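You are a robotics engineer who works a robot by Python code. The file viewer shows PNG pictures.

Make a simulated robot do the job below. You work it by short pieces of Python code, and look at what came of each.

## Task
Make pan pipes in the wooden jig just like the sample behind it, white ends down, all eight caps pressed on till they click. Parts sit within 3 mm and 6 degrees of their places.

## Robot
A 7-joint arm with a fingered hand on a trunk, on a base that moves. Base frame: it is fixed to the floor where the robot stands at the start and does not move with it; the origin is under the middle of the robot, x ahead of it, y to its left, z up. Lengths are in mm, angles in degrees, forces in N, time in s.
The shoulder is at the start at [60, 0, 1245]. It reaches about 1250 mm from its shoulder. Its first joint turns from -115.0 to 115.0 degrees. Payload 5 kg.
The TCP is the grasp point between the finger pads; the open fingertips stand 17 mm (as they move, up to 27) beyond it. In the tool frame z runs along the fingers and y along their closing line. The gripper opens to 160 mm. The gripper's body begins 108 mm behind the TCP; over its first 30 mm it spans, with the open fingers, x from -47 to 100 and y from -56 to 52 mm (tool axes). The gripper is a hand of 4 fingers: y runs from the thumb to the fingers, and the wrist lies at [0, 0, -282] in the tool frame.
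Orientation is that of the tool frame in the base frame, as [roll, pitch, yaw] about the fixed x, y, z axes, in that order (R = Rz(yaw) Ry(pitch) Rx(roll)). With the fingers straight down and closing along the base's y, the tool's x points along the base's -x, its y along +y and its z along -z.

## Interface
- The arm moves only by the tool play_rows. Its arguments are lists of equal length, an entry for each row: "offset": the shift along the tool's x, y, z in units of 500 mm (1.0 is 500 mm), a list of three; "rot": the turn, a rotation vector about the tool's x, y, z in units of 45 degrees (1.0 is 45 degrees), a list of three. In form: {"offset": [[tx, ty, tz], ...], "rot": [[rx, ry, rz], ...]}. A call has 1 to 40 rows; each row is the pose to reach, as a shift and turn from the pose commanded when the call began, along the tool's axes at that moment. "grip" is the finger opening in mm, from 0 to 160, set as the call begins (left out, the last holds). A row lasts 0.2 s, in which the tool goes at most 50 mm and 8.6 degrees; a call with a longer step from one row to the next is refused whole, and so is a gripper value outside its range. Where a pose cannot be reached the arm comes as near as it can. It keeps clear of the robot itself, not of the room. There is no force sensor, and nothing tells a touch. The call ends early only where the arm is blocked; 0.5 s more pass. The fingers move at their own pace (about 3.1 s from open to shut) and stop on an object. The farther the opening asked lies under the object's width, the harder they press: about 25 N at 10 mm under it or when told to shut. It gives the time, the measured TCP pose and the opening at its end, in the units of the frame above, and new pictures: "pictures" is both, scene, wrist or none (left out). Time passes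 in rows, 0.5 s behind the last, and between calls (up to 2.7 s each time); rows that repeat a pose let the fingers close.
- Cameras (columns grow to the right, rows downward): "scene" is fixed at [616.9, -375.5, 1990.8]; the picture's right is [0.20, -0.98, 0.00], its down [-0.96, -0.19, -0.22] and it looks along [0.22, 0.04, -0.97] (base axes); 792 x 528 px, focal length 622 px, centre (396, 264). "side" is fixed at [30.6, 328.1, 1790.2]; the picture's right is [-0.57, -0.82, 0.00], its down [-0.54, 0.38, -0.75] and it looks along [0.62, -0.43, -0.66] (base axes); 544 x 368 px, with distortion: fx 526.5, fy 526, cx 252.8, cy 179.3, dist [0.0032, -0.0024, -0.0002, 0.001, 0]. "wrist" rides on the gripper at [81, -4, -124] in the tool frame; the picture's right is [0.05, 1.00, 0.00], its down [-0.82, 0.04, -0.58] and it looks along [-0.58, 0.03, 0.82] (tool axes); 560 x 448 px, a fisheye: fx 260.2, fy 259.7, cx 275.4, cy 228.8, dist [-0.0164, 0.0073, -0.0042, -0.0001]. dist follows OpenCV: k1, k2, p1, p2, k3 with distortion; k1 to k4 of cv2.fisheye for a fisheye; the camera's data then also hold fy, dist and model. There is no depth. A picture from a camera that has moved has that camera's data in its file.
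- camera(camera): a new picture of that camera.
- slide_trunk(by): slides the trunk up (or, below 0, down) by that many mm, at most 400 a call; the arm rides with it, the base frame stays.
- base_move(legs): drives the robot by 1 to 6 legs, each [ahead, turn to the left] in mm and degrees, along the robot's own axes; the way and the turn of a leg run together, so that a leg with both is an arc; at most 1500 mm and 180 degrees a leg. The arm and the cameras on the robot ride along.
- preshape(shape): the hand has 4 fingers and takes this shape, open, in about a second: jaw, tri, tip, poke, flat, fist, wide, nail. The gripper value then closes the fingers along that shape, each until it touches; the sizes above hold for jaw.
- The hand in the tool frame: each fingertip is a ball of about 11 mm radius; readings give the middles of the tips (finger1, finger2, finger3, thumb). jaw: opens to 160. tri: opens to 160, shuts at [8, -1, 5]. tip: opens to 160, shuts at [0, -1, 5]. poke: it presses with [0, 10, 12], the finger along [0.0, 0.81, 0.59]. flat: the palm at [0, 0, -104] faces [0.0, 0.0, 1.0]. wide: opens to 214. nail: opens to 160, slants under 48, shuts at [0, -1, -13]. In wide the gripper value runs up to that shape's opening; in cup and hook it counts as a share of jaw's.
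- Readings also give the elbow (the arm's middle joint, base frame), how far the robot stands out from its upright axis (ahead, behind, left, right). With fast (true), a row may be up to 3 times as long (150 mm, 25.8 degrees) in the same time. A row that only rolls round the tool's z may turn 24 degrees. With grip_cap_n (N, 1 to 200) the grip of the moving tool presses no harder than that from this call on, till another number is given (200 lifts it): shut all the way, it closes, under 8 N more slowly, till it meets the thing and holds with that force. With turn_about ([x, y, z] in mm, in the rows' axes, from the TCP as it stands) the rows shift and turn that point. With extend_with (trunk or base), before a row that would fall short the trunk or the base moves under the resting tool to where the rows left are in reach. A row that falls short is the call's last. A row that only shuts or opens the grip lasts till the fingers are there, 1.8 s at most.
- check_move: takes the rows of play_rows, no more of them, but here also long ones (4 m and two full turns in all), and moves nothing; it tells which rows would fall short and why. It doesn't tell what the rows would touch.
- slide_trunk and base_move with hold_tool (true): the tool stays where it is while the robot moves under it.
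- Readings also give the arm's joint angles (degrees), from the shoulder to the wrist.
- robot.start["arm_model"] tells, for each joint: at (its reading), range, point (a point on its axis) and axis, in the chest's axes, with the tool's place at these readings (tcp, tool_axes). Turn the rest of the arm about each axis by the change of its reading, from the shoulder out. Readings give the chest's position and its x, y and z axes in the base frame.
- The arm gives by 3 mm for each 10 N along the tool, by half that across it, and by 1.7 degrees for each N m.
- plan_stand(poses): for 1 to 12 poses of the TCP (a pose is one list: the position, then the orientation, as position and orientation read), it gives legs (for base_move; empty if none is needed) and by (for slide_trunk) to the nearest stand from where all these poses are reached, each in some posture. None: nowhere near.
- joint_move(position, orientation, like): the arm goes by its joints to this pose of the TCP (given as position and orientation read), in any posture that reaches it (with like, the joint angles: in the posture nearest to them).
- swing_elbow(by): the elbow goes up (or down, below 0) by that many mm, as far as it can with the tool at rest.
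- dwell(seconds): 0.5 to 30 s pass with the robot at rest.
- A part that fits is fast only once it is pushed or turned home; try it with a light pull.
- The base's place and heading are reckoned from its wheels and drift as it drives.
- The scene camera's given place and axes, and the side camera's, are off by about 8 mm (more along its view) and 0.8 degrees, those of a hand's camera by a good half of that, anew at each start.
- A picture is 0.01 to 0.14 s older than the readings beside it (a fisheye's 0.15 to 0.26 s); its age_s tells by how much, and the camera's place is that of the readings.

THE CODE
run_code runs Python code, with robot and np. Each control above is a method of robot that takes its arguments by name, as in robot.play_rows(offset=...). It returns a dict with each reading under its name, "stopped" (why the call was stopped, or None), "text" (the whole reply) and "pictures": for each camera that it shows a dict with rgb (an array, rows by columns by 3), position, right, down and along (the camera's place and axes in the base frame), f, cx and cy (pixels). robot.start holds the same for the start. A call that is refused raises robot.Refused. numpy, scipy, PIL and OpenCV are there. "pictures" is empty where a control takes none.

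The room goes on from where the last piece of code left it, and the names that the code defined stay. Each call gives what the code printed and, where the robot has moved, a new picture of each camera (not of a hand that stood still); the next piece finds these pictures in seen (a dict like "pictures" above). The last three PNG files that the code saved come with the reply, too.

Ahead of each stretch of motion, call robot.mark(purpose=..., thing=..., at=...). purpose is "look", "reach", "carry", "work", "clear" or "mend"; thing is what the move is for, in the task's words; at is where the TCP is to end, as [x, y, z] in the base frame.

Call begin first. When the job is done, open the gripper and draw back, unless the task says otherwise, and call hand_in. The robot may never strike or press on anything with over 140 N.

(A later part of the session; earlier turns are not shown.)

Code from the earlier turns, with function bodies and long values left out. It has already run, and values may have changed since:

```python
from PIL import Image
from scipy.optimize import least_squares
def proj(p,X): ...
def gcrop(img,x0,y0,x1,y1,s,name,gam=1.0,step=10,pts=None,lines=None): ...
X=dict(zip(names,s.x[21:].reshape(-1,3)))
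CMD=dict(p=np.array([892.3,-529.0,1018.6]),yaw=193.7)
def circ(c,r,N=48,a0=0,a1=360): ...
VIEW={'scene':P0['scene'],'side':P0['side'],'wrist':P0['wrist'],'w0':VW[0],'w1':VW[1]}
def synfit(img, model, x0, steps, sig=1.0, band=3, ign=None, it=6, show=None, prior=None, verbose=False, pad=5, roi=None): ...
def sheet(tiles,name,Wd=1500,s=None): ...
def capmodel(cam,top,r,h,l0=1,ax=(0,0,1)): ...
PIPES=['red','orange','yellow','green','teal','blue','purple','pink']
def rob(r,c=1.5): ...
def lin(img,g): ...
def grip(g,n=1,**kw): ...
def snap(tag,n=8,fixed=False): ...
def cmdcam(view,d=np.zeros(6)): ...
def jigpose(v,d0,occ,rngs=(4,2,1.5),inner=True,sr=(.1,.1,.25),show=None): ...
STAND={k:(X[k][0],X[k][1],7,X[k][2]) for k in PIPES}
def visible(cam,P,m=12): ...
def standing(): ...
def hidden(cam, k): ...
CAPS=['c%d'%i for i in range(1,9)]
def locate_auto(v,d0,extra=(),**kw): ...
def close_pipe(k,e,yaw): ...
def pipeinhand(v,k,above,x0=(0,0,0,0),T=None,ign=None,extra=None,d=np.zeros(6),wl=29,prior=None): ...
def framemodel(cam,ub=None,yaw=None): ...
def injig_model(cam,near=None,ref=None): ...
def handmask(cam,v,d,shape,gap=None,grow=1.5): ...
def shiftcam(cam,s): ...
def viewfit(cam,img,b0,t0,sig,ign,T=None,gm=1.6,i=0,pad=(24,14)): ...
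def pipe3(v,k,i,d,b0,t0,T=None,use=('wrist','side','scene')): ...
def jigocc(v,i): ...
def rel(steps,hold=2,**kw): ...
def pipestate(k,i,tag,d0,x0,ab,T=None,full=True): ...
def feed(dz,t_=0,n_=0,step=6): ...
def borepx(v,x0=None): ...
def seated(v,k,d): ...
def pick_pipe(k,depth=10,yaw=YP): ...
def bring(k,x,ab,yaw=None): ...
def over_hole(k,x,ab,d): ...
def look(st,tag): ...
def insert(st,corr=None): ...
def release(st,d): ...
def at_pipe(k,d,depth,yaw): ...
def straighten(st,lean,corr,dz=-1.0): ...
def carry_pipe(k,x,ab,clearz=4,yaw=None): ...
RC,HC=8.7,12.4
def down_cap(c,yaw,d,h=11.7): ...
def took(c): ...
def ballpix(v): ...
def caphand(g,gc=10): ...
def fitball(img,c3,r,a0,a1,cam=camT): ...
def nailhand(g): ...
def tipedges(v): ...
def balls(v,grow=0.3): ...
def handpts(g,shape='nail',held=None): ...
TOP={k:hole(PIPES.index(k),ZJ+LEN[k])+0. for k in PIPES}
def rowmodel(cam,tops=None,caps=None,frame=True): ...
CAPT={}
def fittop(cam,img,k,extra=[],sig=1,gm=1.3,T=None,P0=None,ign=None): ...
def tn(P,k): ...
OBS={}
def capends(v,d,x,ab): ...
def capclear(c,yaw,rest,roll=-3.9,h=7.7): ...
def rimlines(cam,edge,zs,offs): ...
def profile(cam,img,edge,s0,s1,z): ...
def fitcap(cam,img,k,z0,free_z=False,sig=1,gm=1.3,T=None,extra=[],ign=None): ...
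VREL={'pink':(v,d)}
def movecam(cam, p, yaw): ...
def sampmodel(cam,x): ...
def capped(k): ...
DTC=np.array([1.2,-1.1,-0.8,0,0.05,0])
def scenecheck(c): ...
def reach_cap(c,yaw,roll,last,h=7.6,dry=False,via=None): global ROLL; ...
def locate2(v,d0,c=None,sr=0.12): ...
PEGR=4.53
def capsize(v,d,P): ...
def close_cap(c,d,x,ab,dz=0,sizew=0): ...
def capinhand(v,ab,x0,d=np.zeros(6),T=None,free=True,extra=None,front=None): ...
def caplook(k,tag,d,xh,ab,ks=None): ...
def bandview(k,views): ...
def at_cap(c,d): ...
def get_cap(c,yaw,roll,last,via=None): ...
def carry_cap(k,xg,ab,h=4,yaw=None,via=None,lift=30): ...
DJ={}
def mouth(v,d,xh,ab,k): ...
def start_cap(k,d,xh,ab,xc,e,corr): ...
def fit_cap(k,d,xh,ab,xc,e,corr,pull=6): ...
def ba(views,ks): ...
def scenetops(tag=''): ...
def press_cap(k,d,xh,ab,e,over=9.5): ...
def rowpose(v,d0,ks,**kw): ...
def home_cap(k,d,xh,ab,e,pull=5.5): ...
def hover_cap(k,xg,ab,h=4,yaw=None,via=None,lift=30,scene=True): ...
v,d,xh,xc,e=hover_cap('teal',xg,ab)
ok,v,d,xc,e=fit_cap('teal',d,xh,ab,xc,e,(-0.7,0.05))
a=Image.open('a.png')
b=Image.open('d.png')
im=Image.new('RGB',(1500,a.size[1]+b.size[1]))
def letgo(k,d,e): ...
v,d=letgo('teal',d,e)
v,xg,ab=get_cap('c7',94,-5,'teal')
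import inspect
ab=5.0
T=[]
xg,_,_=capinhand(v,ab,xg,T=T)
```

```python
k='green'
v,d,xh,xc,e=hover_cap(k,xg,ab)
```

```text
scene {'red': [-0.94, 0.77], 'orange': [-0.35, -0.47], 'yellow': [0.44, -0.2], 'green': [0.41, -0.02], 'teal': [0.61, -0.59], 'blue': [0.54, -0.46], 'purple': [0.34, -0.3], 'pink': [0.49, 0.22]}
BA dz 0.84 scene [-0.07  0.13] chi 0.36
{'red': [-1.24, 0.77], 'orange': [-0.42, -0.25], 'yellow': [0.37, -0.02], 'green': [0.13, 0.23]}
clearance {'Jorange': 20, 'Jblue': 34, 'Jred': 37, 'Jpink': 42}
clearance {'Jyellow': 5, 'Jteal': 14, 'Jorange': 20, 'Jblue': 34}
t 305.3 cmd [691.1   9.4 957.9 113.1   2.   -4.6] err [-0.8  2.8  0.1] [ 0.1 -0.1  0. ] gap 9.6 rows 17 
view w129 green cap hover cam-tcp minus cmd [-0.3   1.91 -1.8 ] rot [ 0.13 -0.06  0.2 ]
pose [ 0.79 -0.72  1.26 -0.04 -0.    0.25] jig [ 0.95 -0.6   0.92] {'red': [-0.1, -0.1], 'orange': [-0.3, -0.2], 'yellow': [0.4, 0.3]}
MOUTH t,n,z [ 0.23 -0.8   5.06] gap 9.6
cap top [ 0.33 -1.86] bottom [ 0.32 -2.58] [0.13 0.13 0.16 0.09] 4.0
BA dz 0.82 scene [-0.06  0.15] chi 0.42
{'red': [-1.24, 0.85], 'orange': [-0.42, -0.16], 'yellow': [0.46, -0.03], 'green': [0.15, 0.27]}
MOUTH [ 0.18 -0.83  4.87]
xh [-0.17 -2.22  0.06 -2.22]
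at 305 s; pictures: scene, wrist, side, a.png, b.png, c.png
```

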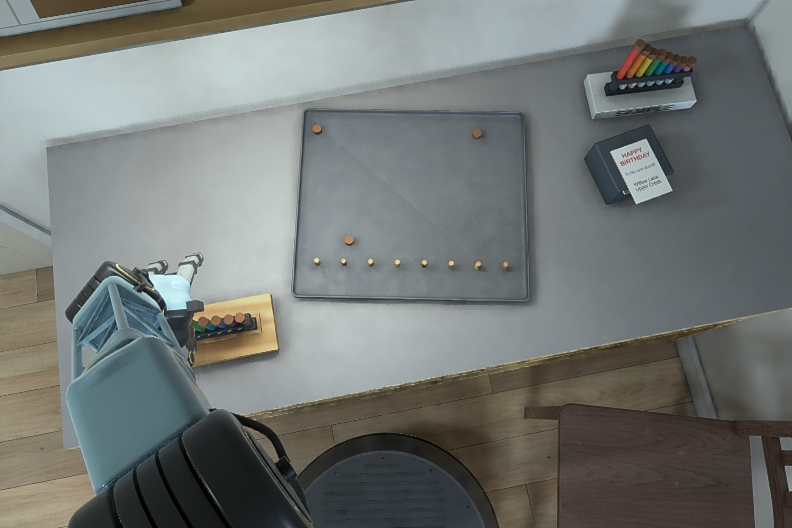

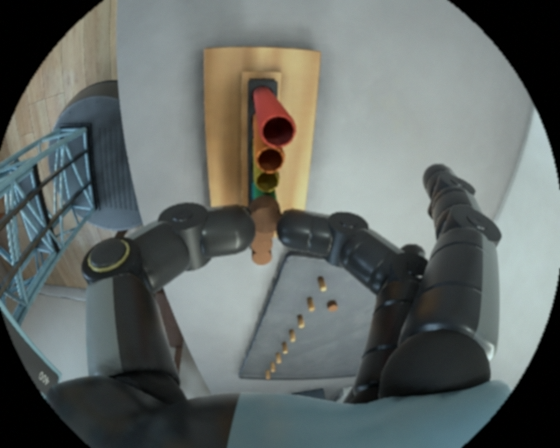

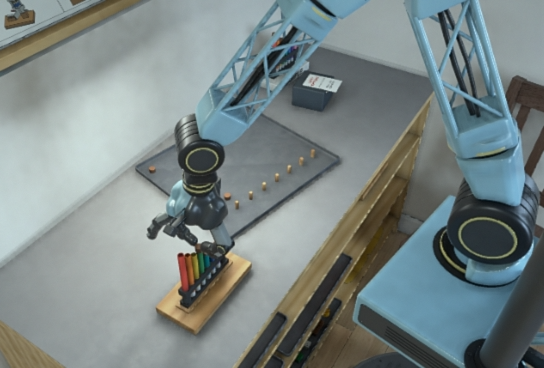

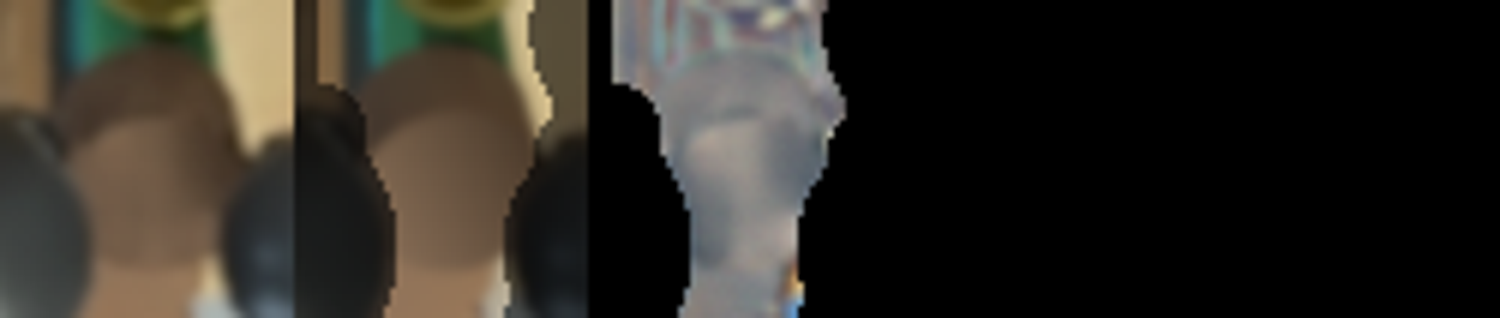

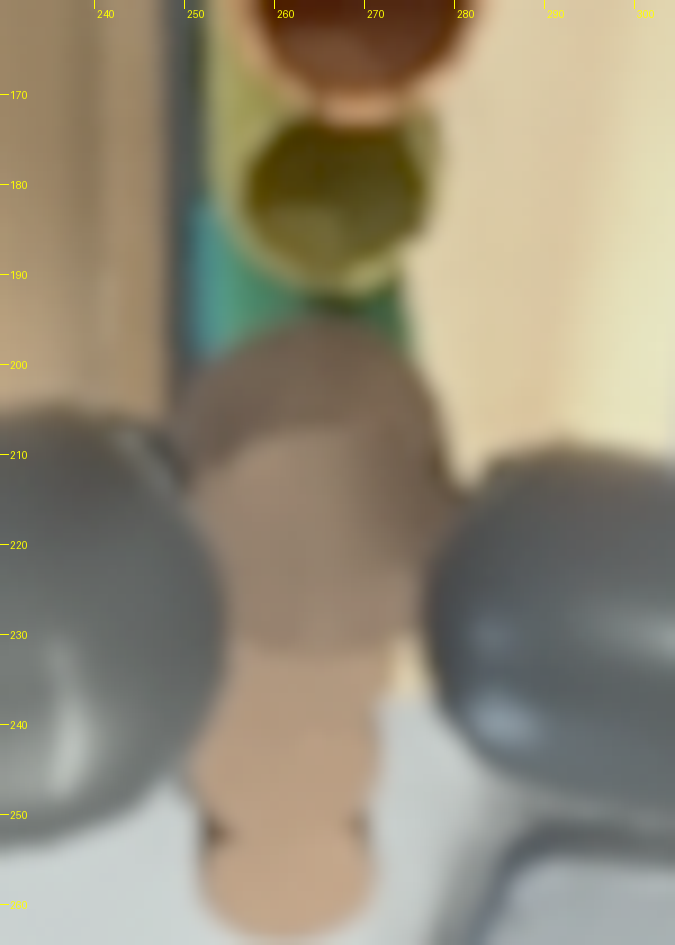

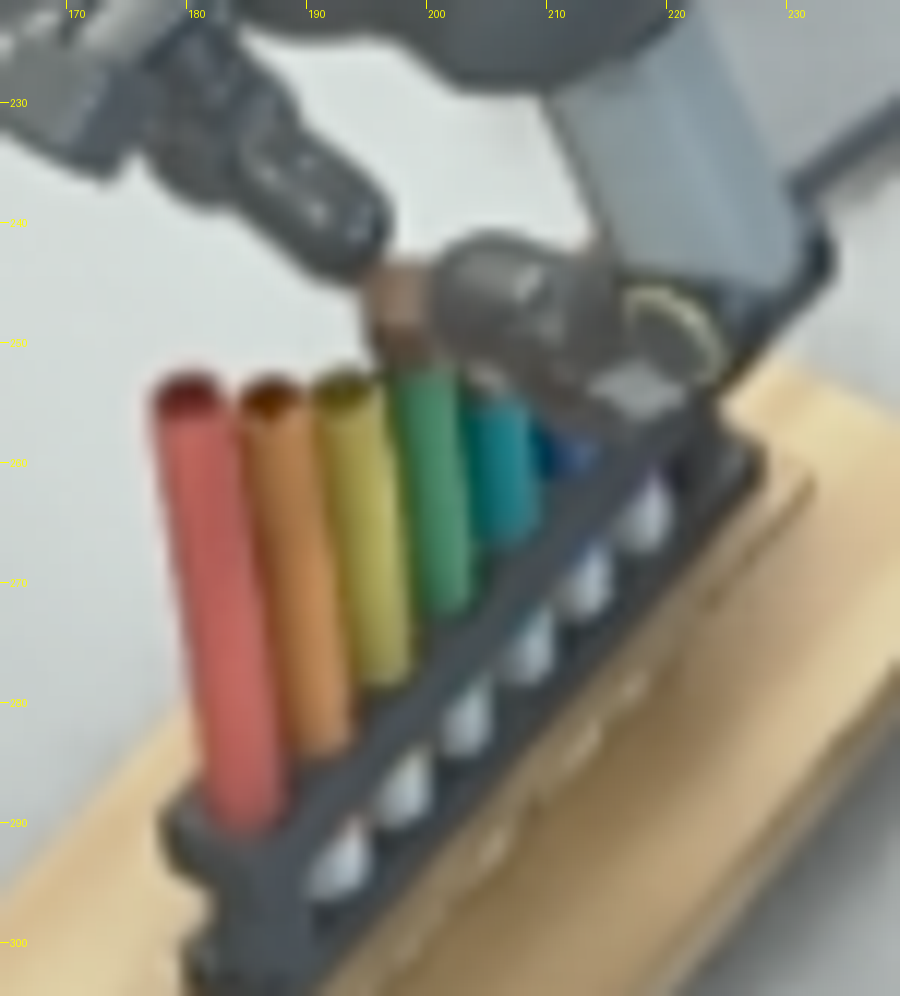

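```python
ok,v,d,xc,e=fit_cap(k,d,xh,ab,xc,e,(-0.3,1.0)); print(ok)
```

```text
t 306.8 cmd [692.2   9.5 948.4 113.1   2.   -4.6] err [-0.1  2.3 -0.8] [ 0.1 -0.1  0. ] gap 9.6 rows 6 
view w130 green cap started cam-tcp minus cmd [ 0.26  2.8  -1.08] rot [ 0.09 -0.05  0.22]
pose [ 0.88 -0.32  0.29 -0.01  0.04  0.21] jig [ 1.05 -0.09 -0.03] {'red': [0.1, -0.1], 'orange': [-0.2, 0.1], 'yellow': [0.2, 0.1]}
MOUTH t,n,z [ 0.23  0.4  -5.36] gap 9.6
cap top [ 0.44 -1.82] bottom [ 0.2  -2.52] [0.12 0.12 0.19 0.11] 5.4
started
t 308.3 cmd [691.5   9.1 934.7 113.1   2.   -4.6] err [1.4 2.7 9.4] [ 0.3 -0.1  0.1] gap 10.9 rows 7 
view w131 green cap pressed cam-tcp minus cmd [-0.26  2.78  7.99] rot [ 0.14 -0.17  0.04]
jig pose [ 2.19  0.58  9.91 -0.01  0.04  0.14]
MOUTH t,n,z [ 0.44  1.21 -9.47] gap 10.9
cap top [-0.45 -0.94] bottom [-0.58 -1.33] [0.16 0.19 0.22 0.14] 6.6
arm gave 9.5 mm
t 309.6 cmd [692.    9.4 950.9 113.1   2.   -4.6] err [0.7 2.6 0.8] [0.2 0.1 0. ] gap 7.7 rows 6 
view w132 green cap pulled cam-tcp minus cmd [ 0.88  3.46 -0.  ] rot [ 0.12 -0.05  0.21]
jig pose [ 1.69 -0.01  0.26 -0.    0.06  0.1 ]
MOUTH t,n,z [ 0.09  1.06 -2.91] gap 7.7
cap top [ 0.82 -1.22] bottom [ 1.05 -2.21] [0.12 0.11 0.15 0.09] 4.9
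band brightening 5.7
True
at 310 s; pictures: scene, wrist, side, b.png, c.png, a.png
```

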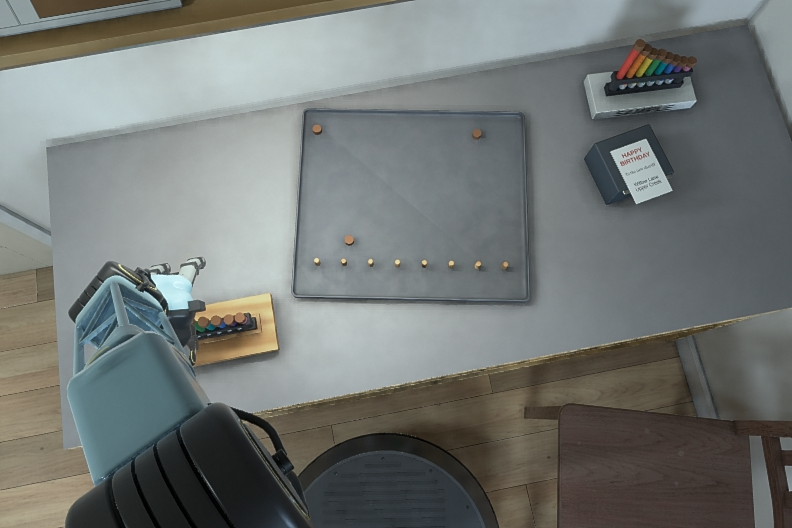

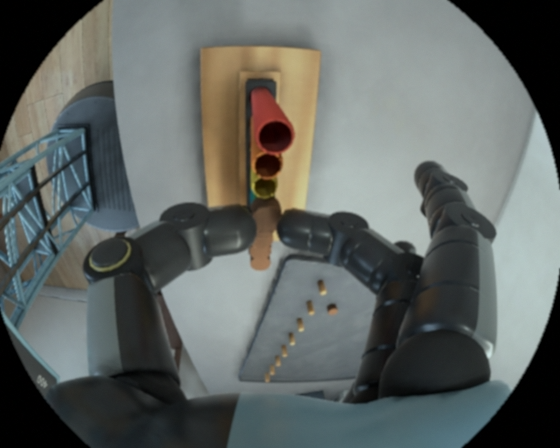

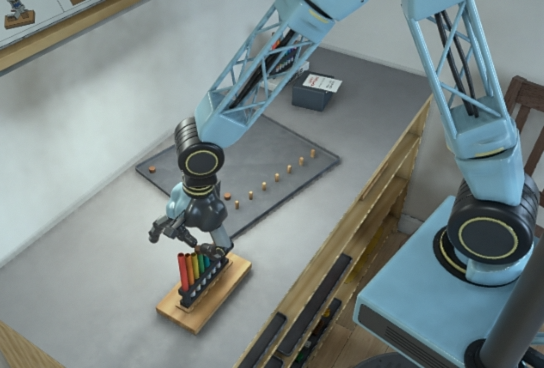

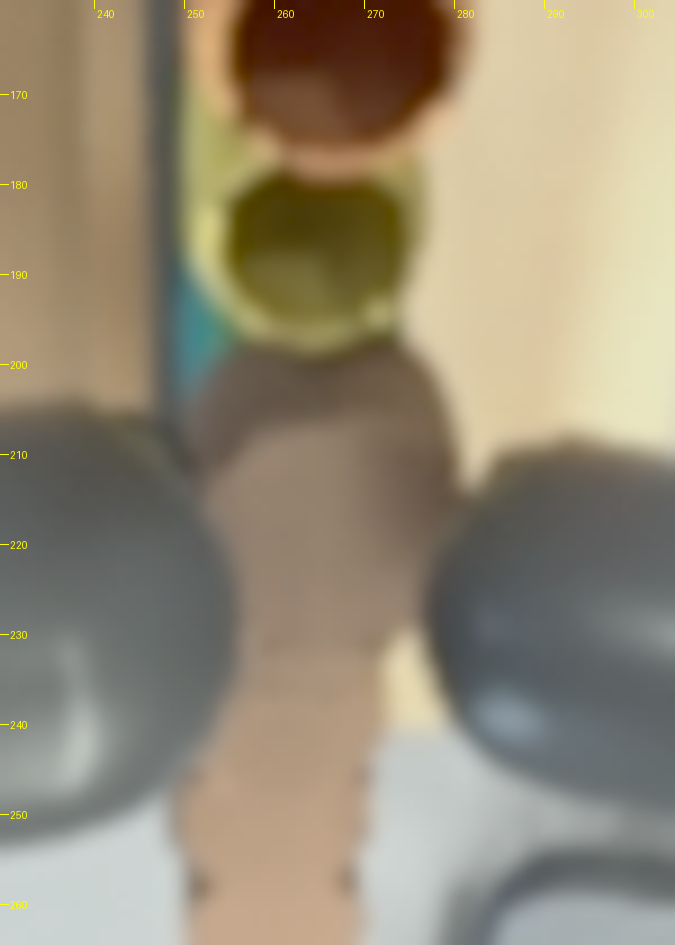

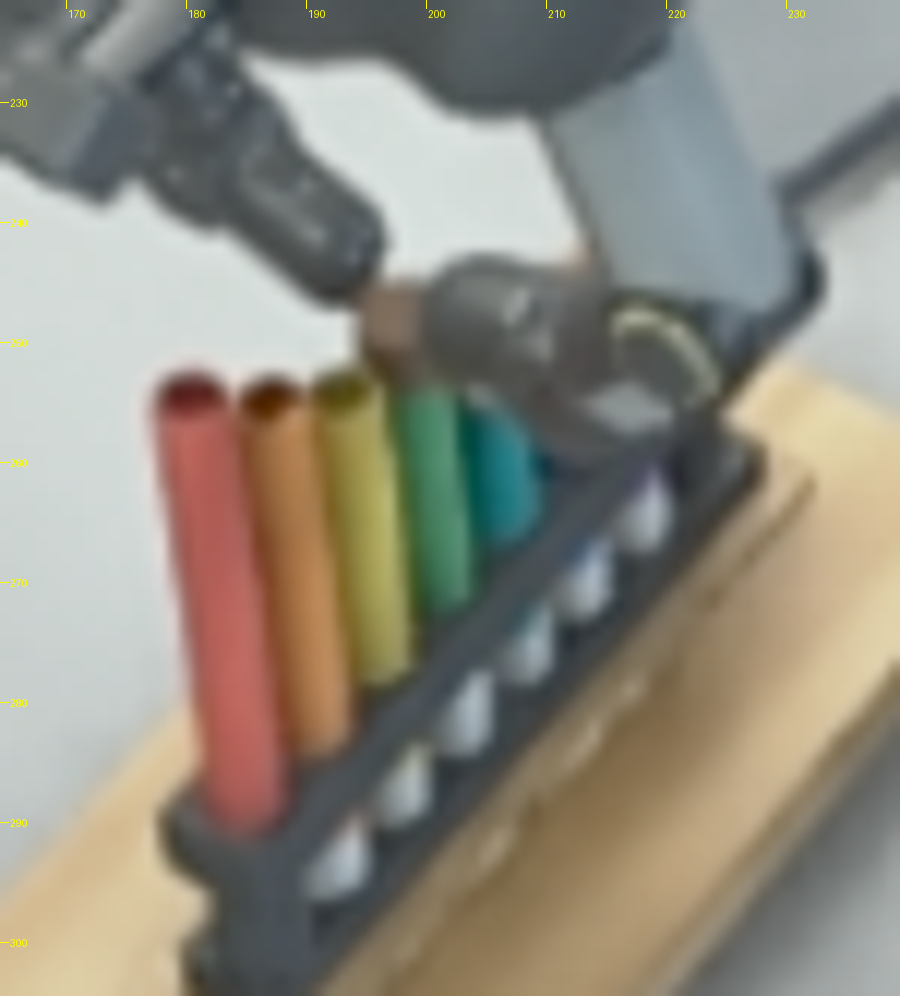

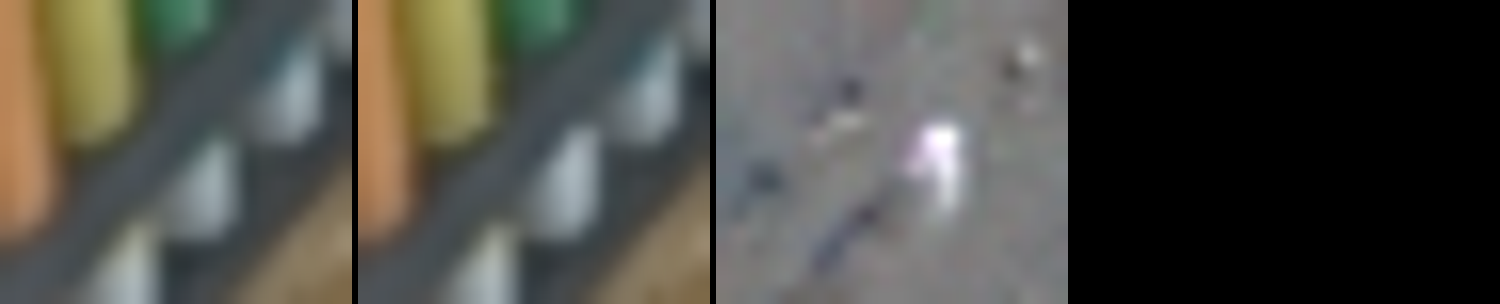

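```python
v,d=letgo(k,d,e)
for yaw in (110,116,120,123,126,130,140,160,180,200):
    print(yaw,[ (r_,np.round(capclear('c6',yaw,CAPS,r_)[0],1),capclear('c6',yaw,CAPS,r_)[1]) for r_ in (-4,-5,-6)])
```

```text
t 310.5 cmd [691.5   9.1 944.8 113.1   2.   -4.6] err [0.4 1.8 1. ] [0.2 0.1 0. ] gap 8.7 rows 2 
t 312.4 cmd [691.5   9.1 944.8 113.1   2.   -4.6] err [ 0.1  2.4 -0.7] [0.2 0.1 0. ] gap 23.4 rows 2 
view w133 green cap released cam-tcp minus cmd [ 0.42  3.22 -0.97] rot [ 0.03 -0.08  0.2 ]
pose [ 1.53 -0.38  1.01 -0.04  0.07  0.1 ] jig [ 1.93 -0.35  0.29] {'red': [0.2, -0.3], 'orange': [-0.2, 0.3], 'yellow': [-0.1, 0.0]}
green cap if home [-0.42 -0.05  4.12] [0.06 0.04] 4.9
110 [(-4, np.float64(-7.9), 'peg_blue'), (-5, np.float64(-7.9), 'peg_blue'), (-6, np.float64(-7.9), 'peg_blue')]
116 [(-4, np.float64(-3.3), 'peg_blue'), (-5, np.float64(-3.3), 'peg_blue'), (-6, np.float64(-3.3), 'peg_blue')]
120 [(-4, np.float64(-0.5), 'peg_blue'), (-5, np.float64(-0.5), 'peg_blue'), (-6, np.float64(-0.5), 'peg_blue')]
123 [(-4, np.float64(1.6), 'peg_blue'), (-5, np.float64(1.6), 'peg_blue'), (-6, np.float64(1.7), 'peg_blue')]
126 [(-4, np.float64(1.6), 'peg_red'), (-5, np.float64(1.5), 'peg_red'), (-6, np.float64(1.3), 'peg_red')]
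130 [(-4, np.float64(-1.0), 'peg_red'), (-5, np.float64(-1.6), 'peg_red'), (-6, np.float64(-2.1), 'peg_red')]
140 [(-4, np.float64(-7.1), 'peg_red'), (-5, np.float64(-8.1), 'peg_red'), (-6, np.float64(-9.1), 'peg_red')]
160 [(-4, np.float64(-7.4), 'rim'), (-5, np.float64(-5.5), 'rim'), (-6, np.float64(-3.7), 'rim')]
180 [(-4, np.float64(-7.1), 'rim'), (-5, np.float64(-5.4), 'rim'), (-6, np.float64(-3.6), 'rim')]
200 [(-4, np.float64(-7.3), 'rim'), (-5, np.float64(-5.5), 'rim'), (-6, np.float64(-3.7), 'rim')]
at 312 s; pictures: scene, wrist, side, c.png
```

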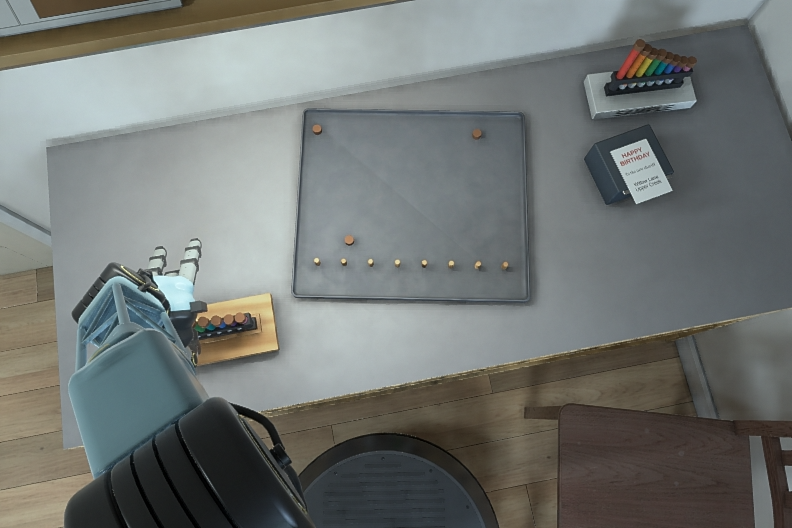

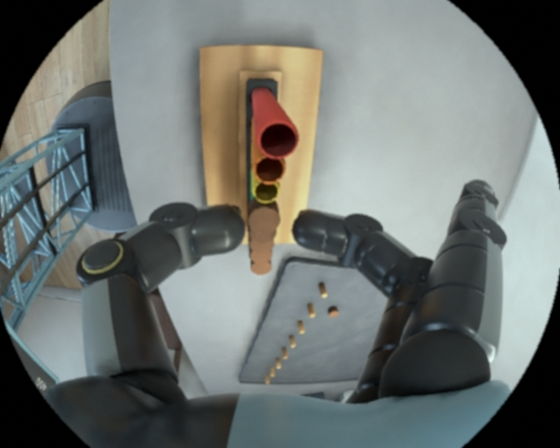

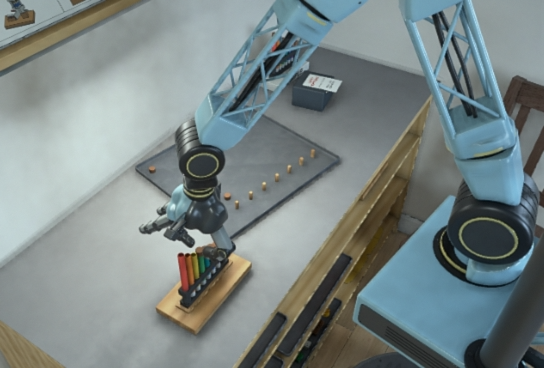

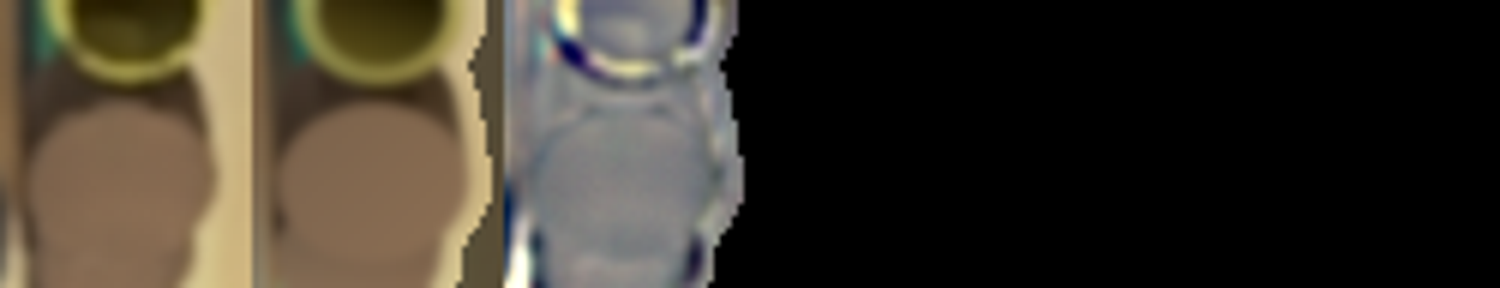

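```python
for yaw in list(range(10,110,6))+[121,122,123,124,125,126,127]+list(range(204,250,6)):
    print(yaw,[ (r_,float(np.round(capclear('c6',yaw,CAPS,r_)[0],1)),capclear('c6',yaw,CAPS,r_)[1]) for r_ in (-4,-5,-6)])
print({k:np.round(X[k],1) for k in X if k[:3]=='peg' or k in CAPS})
```

```text
10 [(-4, -0.4, 'peg_pink'), (-5, -0.5, 'peg_pink'), (-6, -0.6, 'peg_pink')]
16 [(-4, 10.7, 'peg_pink'), (-5, 10.6, 'peg_pink'), (-6, 10.5, 'peg_pink')]
22 [(-4, 15.3, 'peg_yellow'), (-5, 14.9, 'peg_yellow'), (-6, 14.4, 'peg_yellow')]
28 [(-4, 9.7, 'peg_yellow'), (-5, 9.1, 'peg_yellow'), (-6, 8.6, 'peg_yellow')]
34 [(-4, 4.8, 'peg_yellow'), (-5, 4.0, 'peg_yellow'), (-6, 3.2, 'peg_yellow')]
40 [(-4, 1.1, 'peg_yellow'), (-5, 0.1, 'peg_yellow'), (-6, -0.9, 'peg_yellow')]
46 [(-4, -0.9, 'peg_yellow'), (-5, -2.0, 'peg_yellow'), (-6, -3.0, 'peg_yellow')]
52 [(-4, -0.6, 'peg_yellow'), (-5, -1.7, 'peg_yellow'), (-6, -2.8, 'peg_yellow')]
58 [(-4, 1.8, 'peg_yellow'), (-5, 0.8, 'peg_yellow'), (-6, -0.1, 'peg_yellow')]
64 [(-4, -2.1, 'peg_blue'), (-5, -2.1, 'peg_blue'), (-6, -2.1, 'peg_blue')]
70 [(-4, -6.6, 'peg_blue'), (-5, -6.6, 'peg_blue'), (-6, -6.6, 'peg_blue')]
76 [(-4, -11.1, 'peg_blue'), (-5, -11.2, 'peg_blue'), (-6, -11.2, 'peg_blue')]
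82 [(-4, -13.0, 'peg_blue'), (-5, -13.0, 'peg_blue'), (-6, -13.0, 'peg_blue')]
88 [(-4, -14.0, 'peg_blue'), (-5, -14.0, 'peg_blue'), (-6, -14.0, 'peg_blue')]
94 [(-4, -14.0, 'peg_blue'), (-5, -14.0, 'peg_blue'), (-6, -14.0, 'peg_blue')]
100 [(-4, -13.0, 'peg_blue'), (-5, -13.0, 'peg_blue'), (-6, -13.0, 'peg_blue')]
106 [(-4, -10.9, 'peg_blue'), (-5, -11.0, 'peg_blue'), (-6, -11.0, 'peg_blue')]
121 [(-4, 0.2, 'peg_blue'), (-5, 0.2, 'peg_blue'), (-6, 0.2, 'peg_blue')]
122 [(-4, 0.9, 'peg_blue'), (-5, 0.9, 'peg_blue'), (-6, 0.9, 'peg_blue')]
123 [(-4, 1.6, 'peg_blue'), (-5, 1.6, 'peg_blue'), (-6, 1.7, 'peg_blue')]
124 [(-4, 2.3, 'peg_blue'), (-5, 2.4, 'peg_blue'), (-6, 2.4, 'peg_blue')]
125 [(-4, 2.2, 'peg_red'), (-5, 2.1, 'peg_red'), (-6, 1.9, 'peg_red')]
126 [(-4, 1.6, 'peg_red'), (-5, 1.5, 'peg_red'), (-6, 1.3, 'peg_red')]
127 [(-4, 1.0, 'peg_red'), (-5, 0.8, 'peg_red'), (-6, 0.7, 'peg_red')]
204 [(-4, -7.2, 'rim'), (-5, -5.4, 'rim'), (-6, -3.6, 'rim')]
210 [(-4, -7.1, 'rim'), (-5, -5.4, 'rim'), (-6, -3.6, 'rim')]
216 [(-4, -7.3, 'rim'), (-5, -5.5, 'rim'), (-6, -3.7, 'rim')]
222 [(-4, -7.4, 'rim'), (-5, -5.5, 'rim'), (-6, -3.7, 'rim')]
228 [(-4, -7.4, 'rim'), (-5, -5.5, 'rim'), (-6, -3.7, 'rim')]
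234 [(-4, -5.5, 'rim'), (-5, -4.0, 'rim'), (-6, -2.4, 'rim')]
240 [(-4, -0.8, 'rim'), (-5, 0.2, 'rim'), (-6, 1.3, 'rim')]
246 [(-4, -2.4, 'rim'), (-5, -1.2, 'rim'), (-6, 0.1, 'rim')]
{'c1': array([1139.9,  -83.5,  817. ]), 'c6': array([ 922. , -202.8,  816.9]), 'c8': array([1198.2, -407.1,  816.9]), 'peg_yellow': array([ 864.7, -152.8,  828.1]), 'peg_blue': array([ 873.9, -203.3,  828.1])}
at 312 s; pictures: none, as the robot has not moved
```

```python
print([(n,VIEW[n].get('tag'),VIEW[n]['cmd'][0].round(1),VIEW[n]['cmd'][1]) for n in VIEW if int(n[1:])>=100 and VIEW[n]['cmd'][0][0]>800] if 'tag' in VIEW['w127'] else VIEW['w127'].keys())
print(PEGR,DTC,list(DJ.keys())[-20:]); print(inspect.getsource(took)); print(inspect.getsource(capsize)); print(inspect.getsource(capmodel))
from PIL import Image
Image.fromarray(VIEW['w127']['rgb']).resize((1120,896)).save('a.png')
```

```text
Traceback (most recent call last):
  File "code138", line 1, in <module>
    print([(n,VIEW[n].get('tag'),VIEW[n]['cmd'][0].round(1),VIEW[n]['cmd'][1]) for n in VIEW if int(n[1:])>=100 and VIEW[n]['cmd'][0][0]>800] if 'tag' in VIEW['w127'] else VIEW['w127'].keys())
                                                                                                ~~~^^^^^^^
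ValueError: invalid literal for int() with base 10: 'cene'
at 312 s; pictures: none, as the robot has not moved
```

```python
print(VIEW['w127'].keys())
print([(n,VIEW[n].get('tag'),VIEW[n]['cmd'][0].round(1).tolist(),round(VIEW[n]['cmd'][1])) for n in VIEW if n[0]=='w' and n[1:].isdigit() and int(n[1:])>=95 and VIEW[n]['cmd'][0][0]>800])
print(PEGR,DTC,list(DJ.keys())[-20:])
from PIL import Image
Image.fromarray(VIEW['w127']['rgb']).resize((1120,896)).save('a.png')
```

```text
dict_keys(['position', 'right', 'down', 'along', 'f', 'cx', 'cy', 'fy', 'dist', 'model', 'age_s', 'rgb', 'sd', 'tag', 'cmd', 'tilt', 'r'])
[('w95', 'at c4', [983.9, -159.5, 811.4], 97), ('w96', 'grip c4 nail', [983.9, -159.5, 811.4], 97), ('w97', 'cap lifted', [983.9, -159.5, 840.4], 97), ('w105', 'at c3', [1017.5, -94.9, 811.5], 104), ('w106', 'grip c3', [1017.5, -94.9, 812.5], 104), ('w112', 'at c2', [1086.9, -147.8, 811.5], 108), ('w113', 'grip c2', [1086.9, -147.8, 811.5], 108), ('w114', 'cap lifted', [1086.9, -147.8, 832.5], 108), ('w120', 'at c5', [922.5, -125.7, 811.4], 93), ('w121', 'grip c5', [922.5, -125.7, 811.4], 93), ('w127', 'at c7', [904.2, -177.9, 811.4], 94), ('w128', 'grip c7', [904.2, -177.9, 811.4], 94)]
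4.53 [ 1.2  -1.1  -0.8   0.    0.05  0.  ] ['w88', 'w98', 'w99', 'w100', 'w104', 'w107', 'w108', 'w111', 'w115', 'w119', 'w122', 'w126', 'w129', 'w133']
at 312 s; pictures: a.png
```

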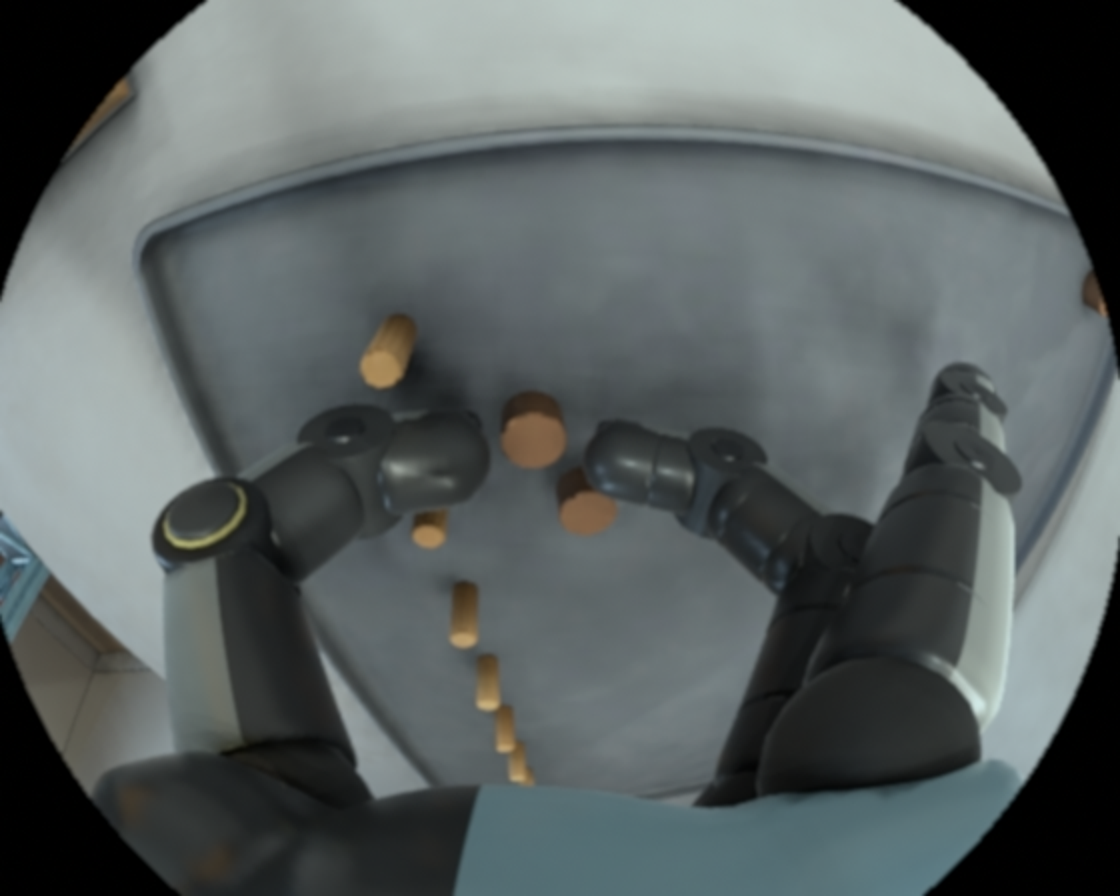

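```python
views={'w95':['c1','c2','c3','c4','c5','c6','c7','c8'],'w105':['c1','c2','c3','c5','c6','c7','c8'],'w112':['c1','c2','c5','c6','c7','c8'],'w120':['c1','c5','c6','c7','c8'],'w127':['c1','c6','c7','c8']}
tgt={'w95':'c4','w105':'c3','w112':'c2','w120':'c5','w127':'c7'}
pegs=['peg_yellow','peg_blue','peg_red','peg_pink','peg_green']
X0={k:X[k].copy() for k in X}
for p in pegs:
    if p not in X0: X0[p]=np.array([STAND[p][0]-1.3,STAND[p][1],828.1])
OB={}
for vv,cs_ in views.items():
    L=lin(VIEW[vv]['rgb'],1.3); dd=DTC.copy(); cam=cmdcam(vv,dd); hm=handmask(cam,vv,dd,(448,560),grow=1.0); hm[385:]=True; yy,xx=np.mgrid[:448,:560]; hm|=np.hypot(xx-279.5,yy-224)>272
    for kk in cs_+pegs:
        P=X0[kk]; peg=kk in pegs; r_,h_=(PEGR,24.) if peg else (RC,HC); u=proj(cam,circ(P,r_)).round().astype(int)
        if np.linalg.norm(P-cam['position'])>330 or u.min()<8 or u[:,0].max()>550 or u[:,1].max()>440 or (kk!=tgt[vv] and hm[u[:,1],u[:,0]].mean()>0.3): continue
        x,sd,rms=synfit(L,lambda x:capmodel(cam,[x[0],x[1],P[2]],r_,h_),P[:2],[.4,.4],band=2,sig=1,it=20,ign=None if kk==tgt[vv] else hm)
        x,sd,rms=synfit(L,lambda x:capmodel(cam,[x[0],x[1],P[2]],r_,h_),x,[.4,.4],band=2,sig=1,it=20,ign=None if kk==tgt[vv] else hm)
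        print(vv,kk,(x-P[:2]).round(1),sd.round(2),round(rms,1))
        if sd.max()<0.45: OB[vv,kk]=proj(cam,[x[0],x[1],P[2]])[0]
vs=list(views); ks_=sorted({k for _,k in OB})
def unpack(p): return {v_:p[6*i:6*i+6] for i,v_ in enumerate(vs)},{k:np.r_[p[6*len(vs)+2*i:6*len(vs)+2*i+2],p[-1] if k in pegs else 817.] for i,k in enumerate(ks_)}
def res(p):
    D,P=unpack(p); r=[rob((proj(cmdcam(v_,D[v_]),P[k])[0]-uv)/.25) for (v_,k),uv in OB.items()]
    r+=[(D[v_]-DTC)/[2,2,1.0,.12,.12,.3] for v_ in vs]+[(P[k][:2]-X0[k][:2])/(3 if k in pegs or k=='c4' else 0.5) for k in ks_]+[[(p[-1]-828.5)/2]]; return np.concatenate(r)
s=least_squares(res,np.r_[np.tile(DTC,len(vs)),np.concatenate([X0[k][:2] for k in ks_]),828.1]); D,P=unpack(s.x)
sd=np.sqrt(np.diag(np.linalg.inv(s.jac.T@s.jac)))
for i,v_ in enumerate(vs): print(v_,D[v_].round(2),sd[6*i+2].round(2),{k:(proj(cmdcam(v_,D[v_]),P[k])[0]-uv).round(1).tolist() for (w,k),uv in OB.items() if w==v_})
for k_ in ks_: print(k_,P[k_].round(2),(P[k_]-X0[k_]).round(2))
PB_=P
```

```text
w95 c1 [0.4 0.3] [0.06 0.04] 2.0
w95 c2 [ 0.3 -0.5] [0.05 0.04] 1.5
w95 c3 [-0.2 -0.4] [0.01 0.01] 1.5
w95 c4 [ 0.3 -0.3] [0.04 0.04] 1.8
w95 c5 [ 0.  -0.5] [0.02 0.02] 1.9
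w95 peg_yellow [ 0.6 -0.5] [0.07 0.07] 4.1
w95 peg_green [  1.3 -16. ] [0.48 1.02] 8.0
w105 c1 [ 2.2 -0.2] [0.06 0.05] 1.4
w105 c2 [ 0.9 -1.3] [0.04 0.04] 1.4
w105 c3 [ 0.4 -0.6] [0.04 0.03] 1.9
w105 peg_yellow [-0.8 -0.6] [0.1  0.09] 3.6
w112 c1 [-0.6  0.3] [0.04 0.03] 1.9
w112 c2 [-0.8 -0.4] [0.05 0.05] 2.0
w112 c6 [-1.6 -0.7] [0.05 0.05] 2.6
w112 peg_pink [-2.2 -2.3] [0.17 0.2 ] 3.6
w120 c1 [1.8 0.5] [0.12 0.07] 2.5
w120 c5 [ 0.1 -0.5] [0.04 0.04] 2.3
w120 c6 [ 0.1 -0.5] [0.04 0.05] 1.9
w120 c7 [ 0.  -0.1] [0.04 0.04] 2.0
w120 peg_blue [ 0.9 -1.5] [0.07 0.1 ] 2.6
w120 peg_red [ 0.3 -1.5] [0.09 0.12] 2.7
w120 peg_pink [ 0.3 -2. ] [0.11 0.17] 2.7
w127 c6 [-1.6 -0.6] [0.04 0.06] 1.6
w127 c7 [-1.7 -0.1] [0.05 0.05] 2.9
w127 peg_yellow [-1.8  0. ] [0.04 0.04] 3.2
w127 peg_blue [-1.1 -1.4] [0.04 0.05] 2.1
w127 peg_red [-1.9 -1.2] [0.07 0.1 ] 2.9
w127 peg_pink [-2.  -1.5] [0.09 0.13] 2.6
w127 peg_green [-2.2 -2.7] [0.23 0.42] 4.7
w95 [ 1.01 -0.74 -0.69  0.01  0.12 -0.14] 0.27 {'c1': [0.0, -0.0], 'c2': [-0.1, -0.1], 'c3': [0.1, 0.1], 'c4': [-0.0, 0.0], 'c5': [0.1, 0.1], 'peg_yellow': [-0.2, -0.1]}
w105 [ 0.96 -1.33 -1.78 -0.03  0.09  0.11] 0.28 {'c1': [-0.2, 0.1], 'c2': [0.2, 0.0], 'c3': [-0.0, -0.1], 'peg_yellow': [0.0, 0.0]}
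w112 [ 2.09 -1.08 -0.98  0.07 -0.04 -0.01] 0.3 {'c1': [0.1, -0.0], 'c2': [-0.1, 0.1], 'c6': [0.0, -0.1], 'peg_pink': [0.1, -0.0]}
w120 [ 1.1  -1.07 -1.2  -0.    0.11 -0.1 ] 0.32 {'c1': [-0.1, -0.0], 'c5': [-0.0, -0.2], 'c6': [0.1, 0.1], 'c7': [0.1, 0.2], 'peg_blue': [0.0, 0.1], 'peg_red': [-0.0, -0.1], 'peg_pink': [-0.1, -0.2]}
w127 [ 2.92 -1.37 -1.59 -0.02  0.07  0.13] 0.46 {'c6': [-0.0, -0.0], 'c7': [-0.1, -0.1], 'peg_yellow': [0.1, 0.1], 'peg_blue': [-0.0, -0.1], 'peg_red': [0.0, 0.0], 'peg_pink': [-0.0, 0.1], 'peg_green': [0.0, -0.0]}
c1 [1140.19  -83.18  817.  ] [0.26 0.32 0.03]
c2 [1085.18 -148.66  817.  ] [ 0.02 -0.27  0.04]
c3 [1015.64  -95.37  817.  ] [-0.15 -0.13  0.05]
c4 [ 982.28 -159.89  817.  ] [0.12 0.02 0.02]
c5 [ 920.98 -125.59  817.  ] [-0.11 -0.07  0.05]
c6 [ 921.87 -202.83  817.  ] [-0.09 -0.01  0.05]
c7 [ 902.71 -177.51  817.  ] [-0.09  0.24  0.04]
peg_blue [ 874.76 -204.15  828.19] [ 0.83 -0.84  0.09]
peg_green [ 904.07 -357.84  828.19] [-0.22 -0.95  0.09]
peg_pink [ 894.28 -306.36  828.19] [-0.03 -0.37  0.09]
peg_red [ 884.56 -255.14  828.19] [ 0.08 -0.37  0.09]
peg_yellow [ 864.86 -152.72  828.19] [0.14 0.05 0.09]
at 312 s; pictures: none, as the robot has not moved
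```

```python
for k_ in pegs+['c1','c6']:
    X[k_]=PB_[k_].copy()
    if k_ in pegs: STAND[k_]=(X[k_][0],X[k_][1],4.6,828.5)
PEGS=['peg_yellow','peg_blue','peg_red','peg_pink']
DTC=np.array([1.7,-1.1,-1.2,0,0.07,0.])
for yaw in (122,123,124,125,126,127): print(yaw,capclear('c6',yaw,CAPS,-5))
wp=reach_cap('c6',124.5,-5,'green',dry=True); print(np.array([w[0] for w in wp]).round(1))
```

```text
122 (np.float64(1.0403864824461504), 'peg_blue')
123 (np.float64(1.7514702572016336), 'peg_blue')
124 (np.float64(2.4641442828752744), 'peg_blue')
125 (np.float64(2.8542153933377694), 'peg_red')
126 (np.float64(2.2551417712823305), 'peg_red')
127 (np.float64(1.6855071080325015), 'peg_red')
c6 unchanged in scene picture 1.0
clearance {'Jyellow': 9, 'Jteal': 13, 'Jorange': 23, 'Jblue': 33}
clearance {'Jgreen': 3, 'peg_blue': 3, 'peg_red': 4, 'c6': 5}
[[ 691.5    9.1  965.   113.1    2.    -4.6]
 [ 735.6  -17.8  967.   114.2    2.    -4.6]
 [ 915.1 -196.4  859.8  124.5    2.8   -4.1]
 [ 923.1 -201.4  831.8  124.5    2.8   -4.1]
 [ 923.1 -201.4  811.8  124.5    2.8   -4.1]]
at 312 s; pictures: none, as the robot has not moved
```

```python
v,xg,ab=get_cap('c6',124.5,-5,'green')
```

```text
c6 unchanged in scene picture 1.0
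clearance {'Jyellow': 9, 'Jteal': 13, 'Jorange': 23, 'Jblue': 33}
clearance {'Jgreen': 3, 'peg_blue': 3, 'peg_red': 4, 'c6': 5}
t 315.9 cmd [ 923.1 -201.4  811.8  124.5    2.8   -4.1] err [1.4 2.  2.1] [ 0.   0.1 -0.1] gap 23.4 rows 16 
view w134 at c6 cam-tcp minus cmd [ 0.83  1.89 -0.86] rot [0.2  0.29 0.02]
w134 offset [ 2.17  0.58  0.85 -0.    0.1   0.04] sdz 0.3 {'c6': [-0.0, -0.1], 'peg_yellow': [0.1, -0.2], 'peg_blue': [-0.0, 0.3]}
cap top [-1.17 -1.34] bottom [] [0.03 0.03] 2.0
nails over floor 9.65 size says 9.45
t 317.2 cmd [ 923.6 -202.2  810.1  124.5    2.8   -4.1] err [1.5 2.6 2.3] [ 0.   0.1 -0.1] gap 10.5 rows 4 
[[29.2, 111.7, -3.7], [-0.2, 13.6, -12.3], [-29.8, 117.4, -7.8], [0.0, -19.4, -13.3]]
view w135 grip c6 cam-tcp minus cmd [0.99 2.02 2.12] rot [-0.01  0.28 -0.1 ]
w135 offset [ 2.16  0.35  0.87 -0.    0.09  0.01] sdz 0.41 {'peg_yellow': [0.0, -0.1], 'peg_blue': [-0.0, 0.1]}
nails over floor 8.02
cap top [ 0.02 -1.81] bottom [ 0.44 -2.08] [0.07 0.09 0.16 0.18] 2.8
at 317 s; pictures: scene, wrist, side, a.png, b.png
```

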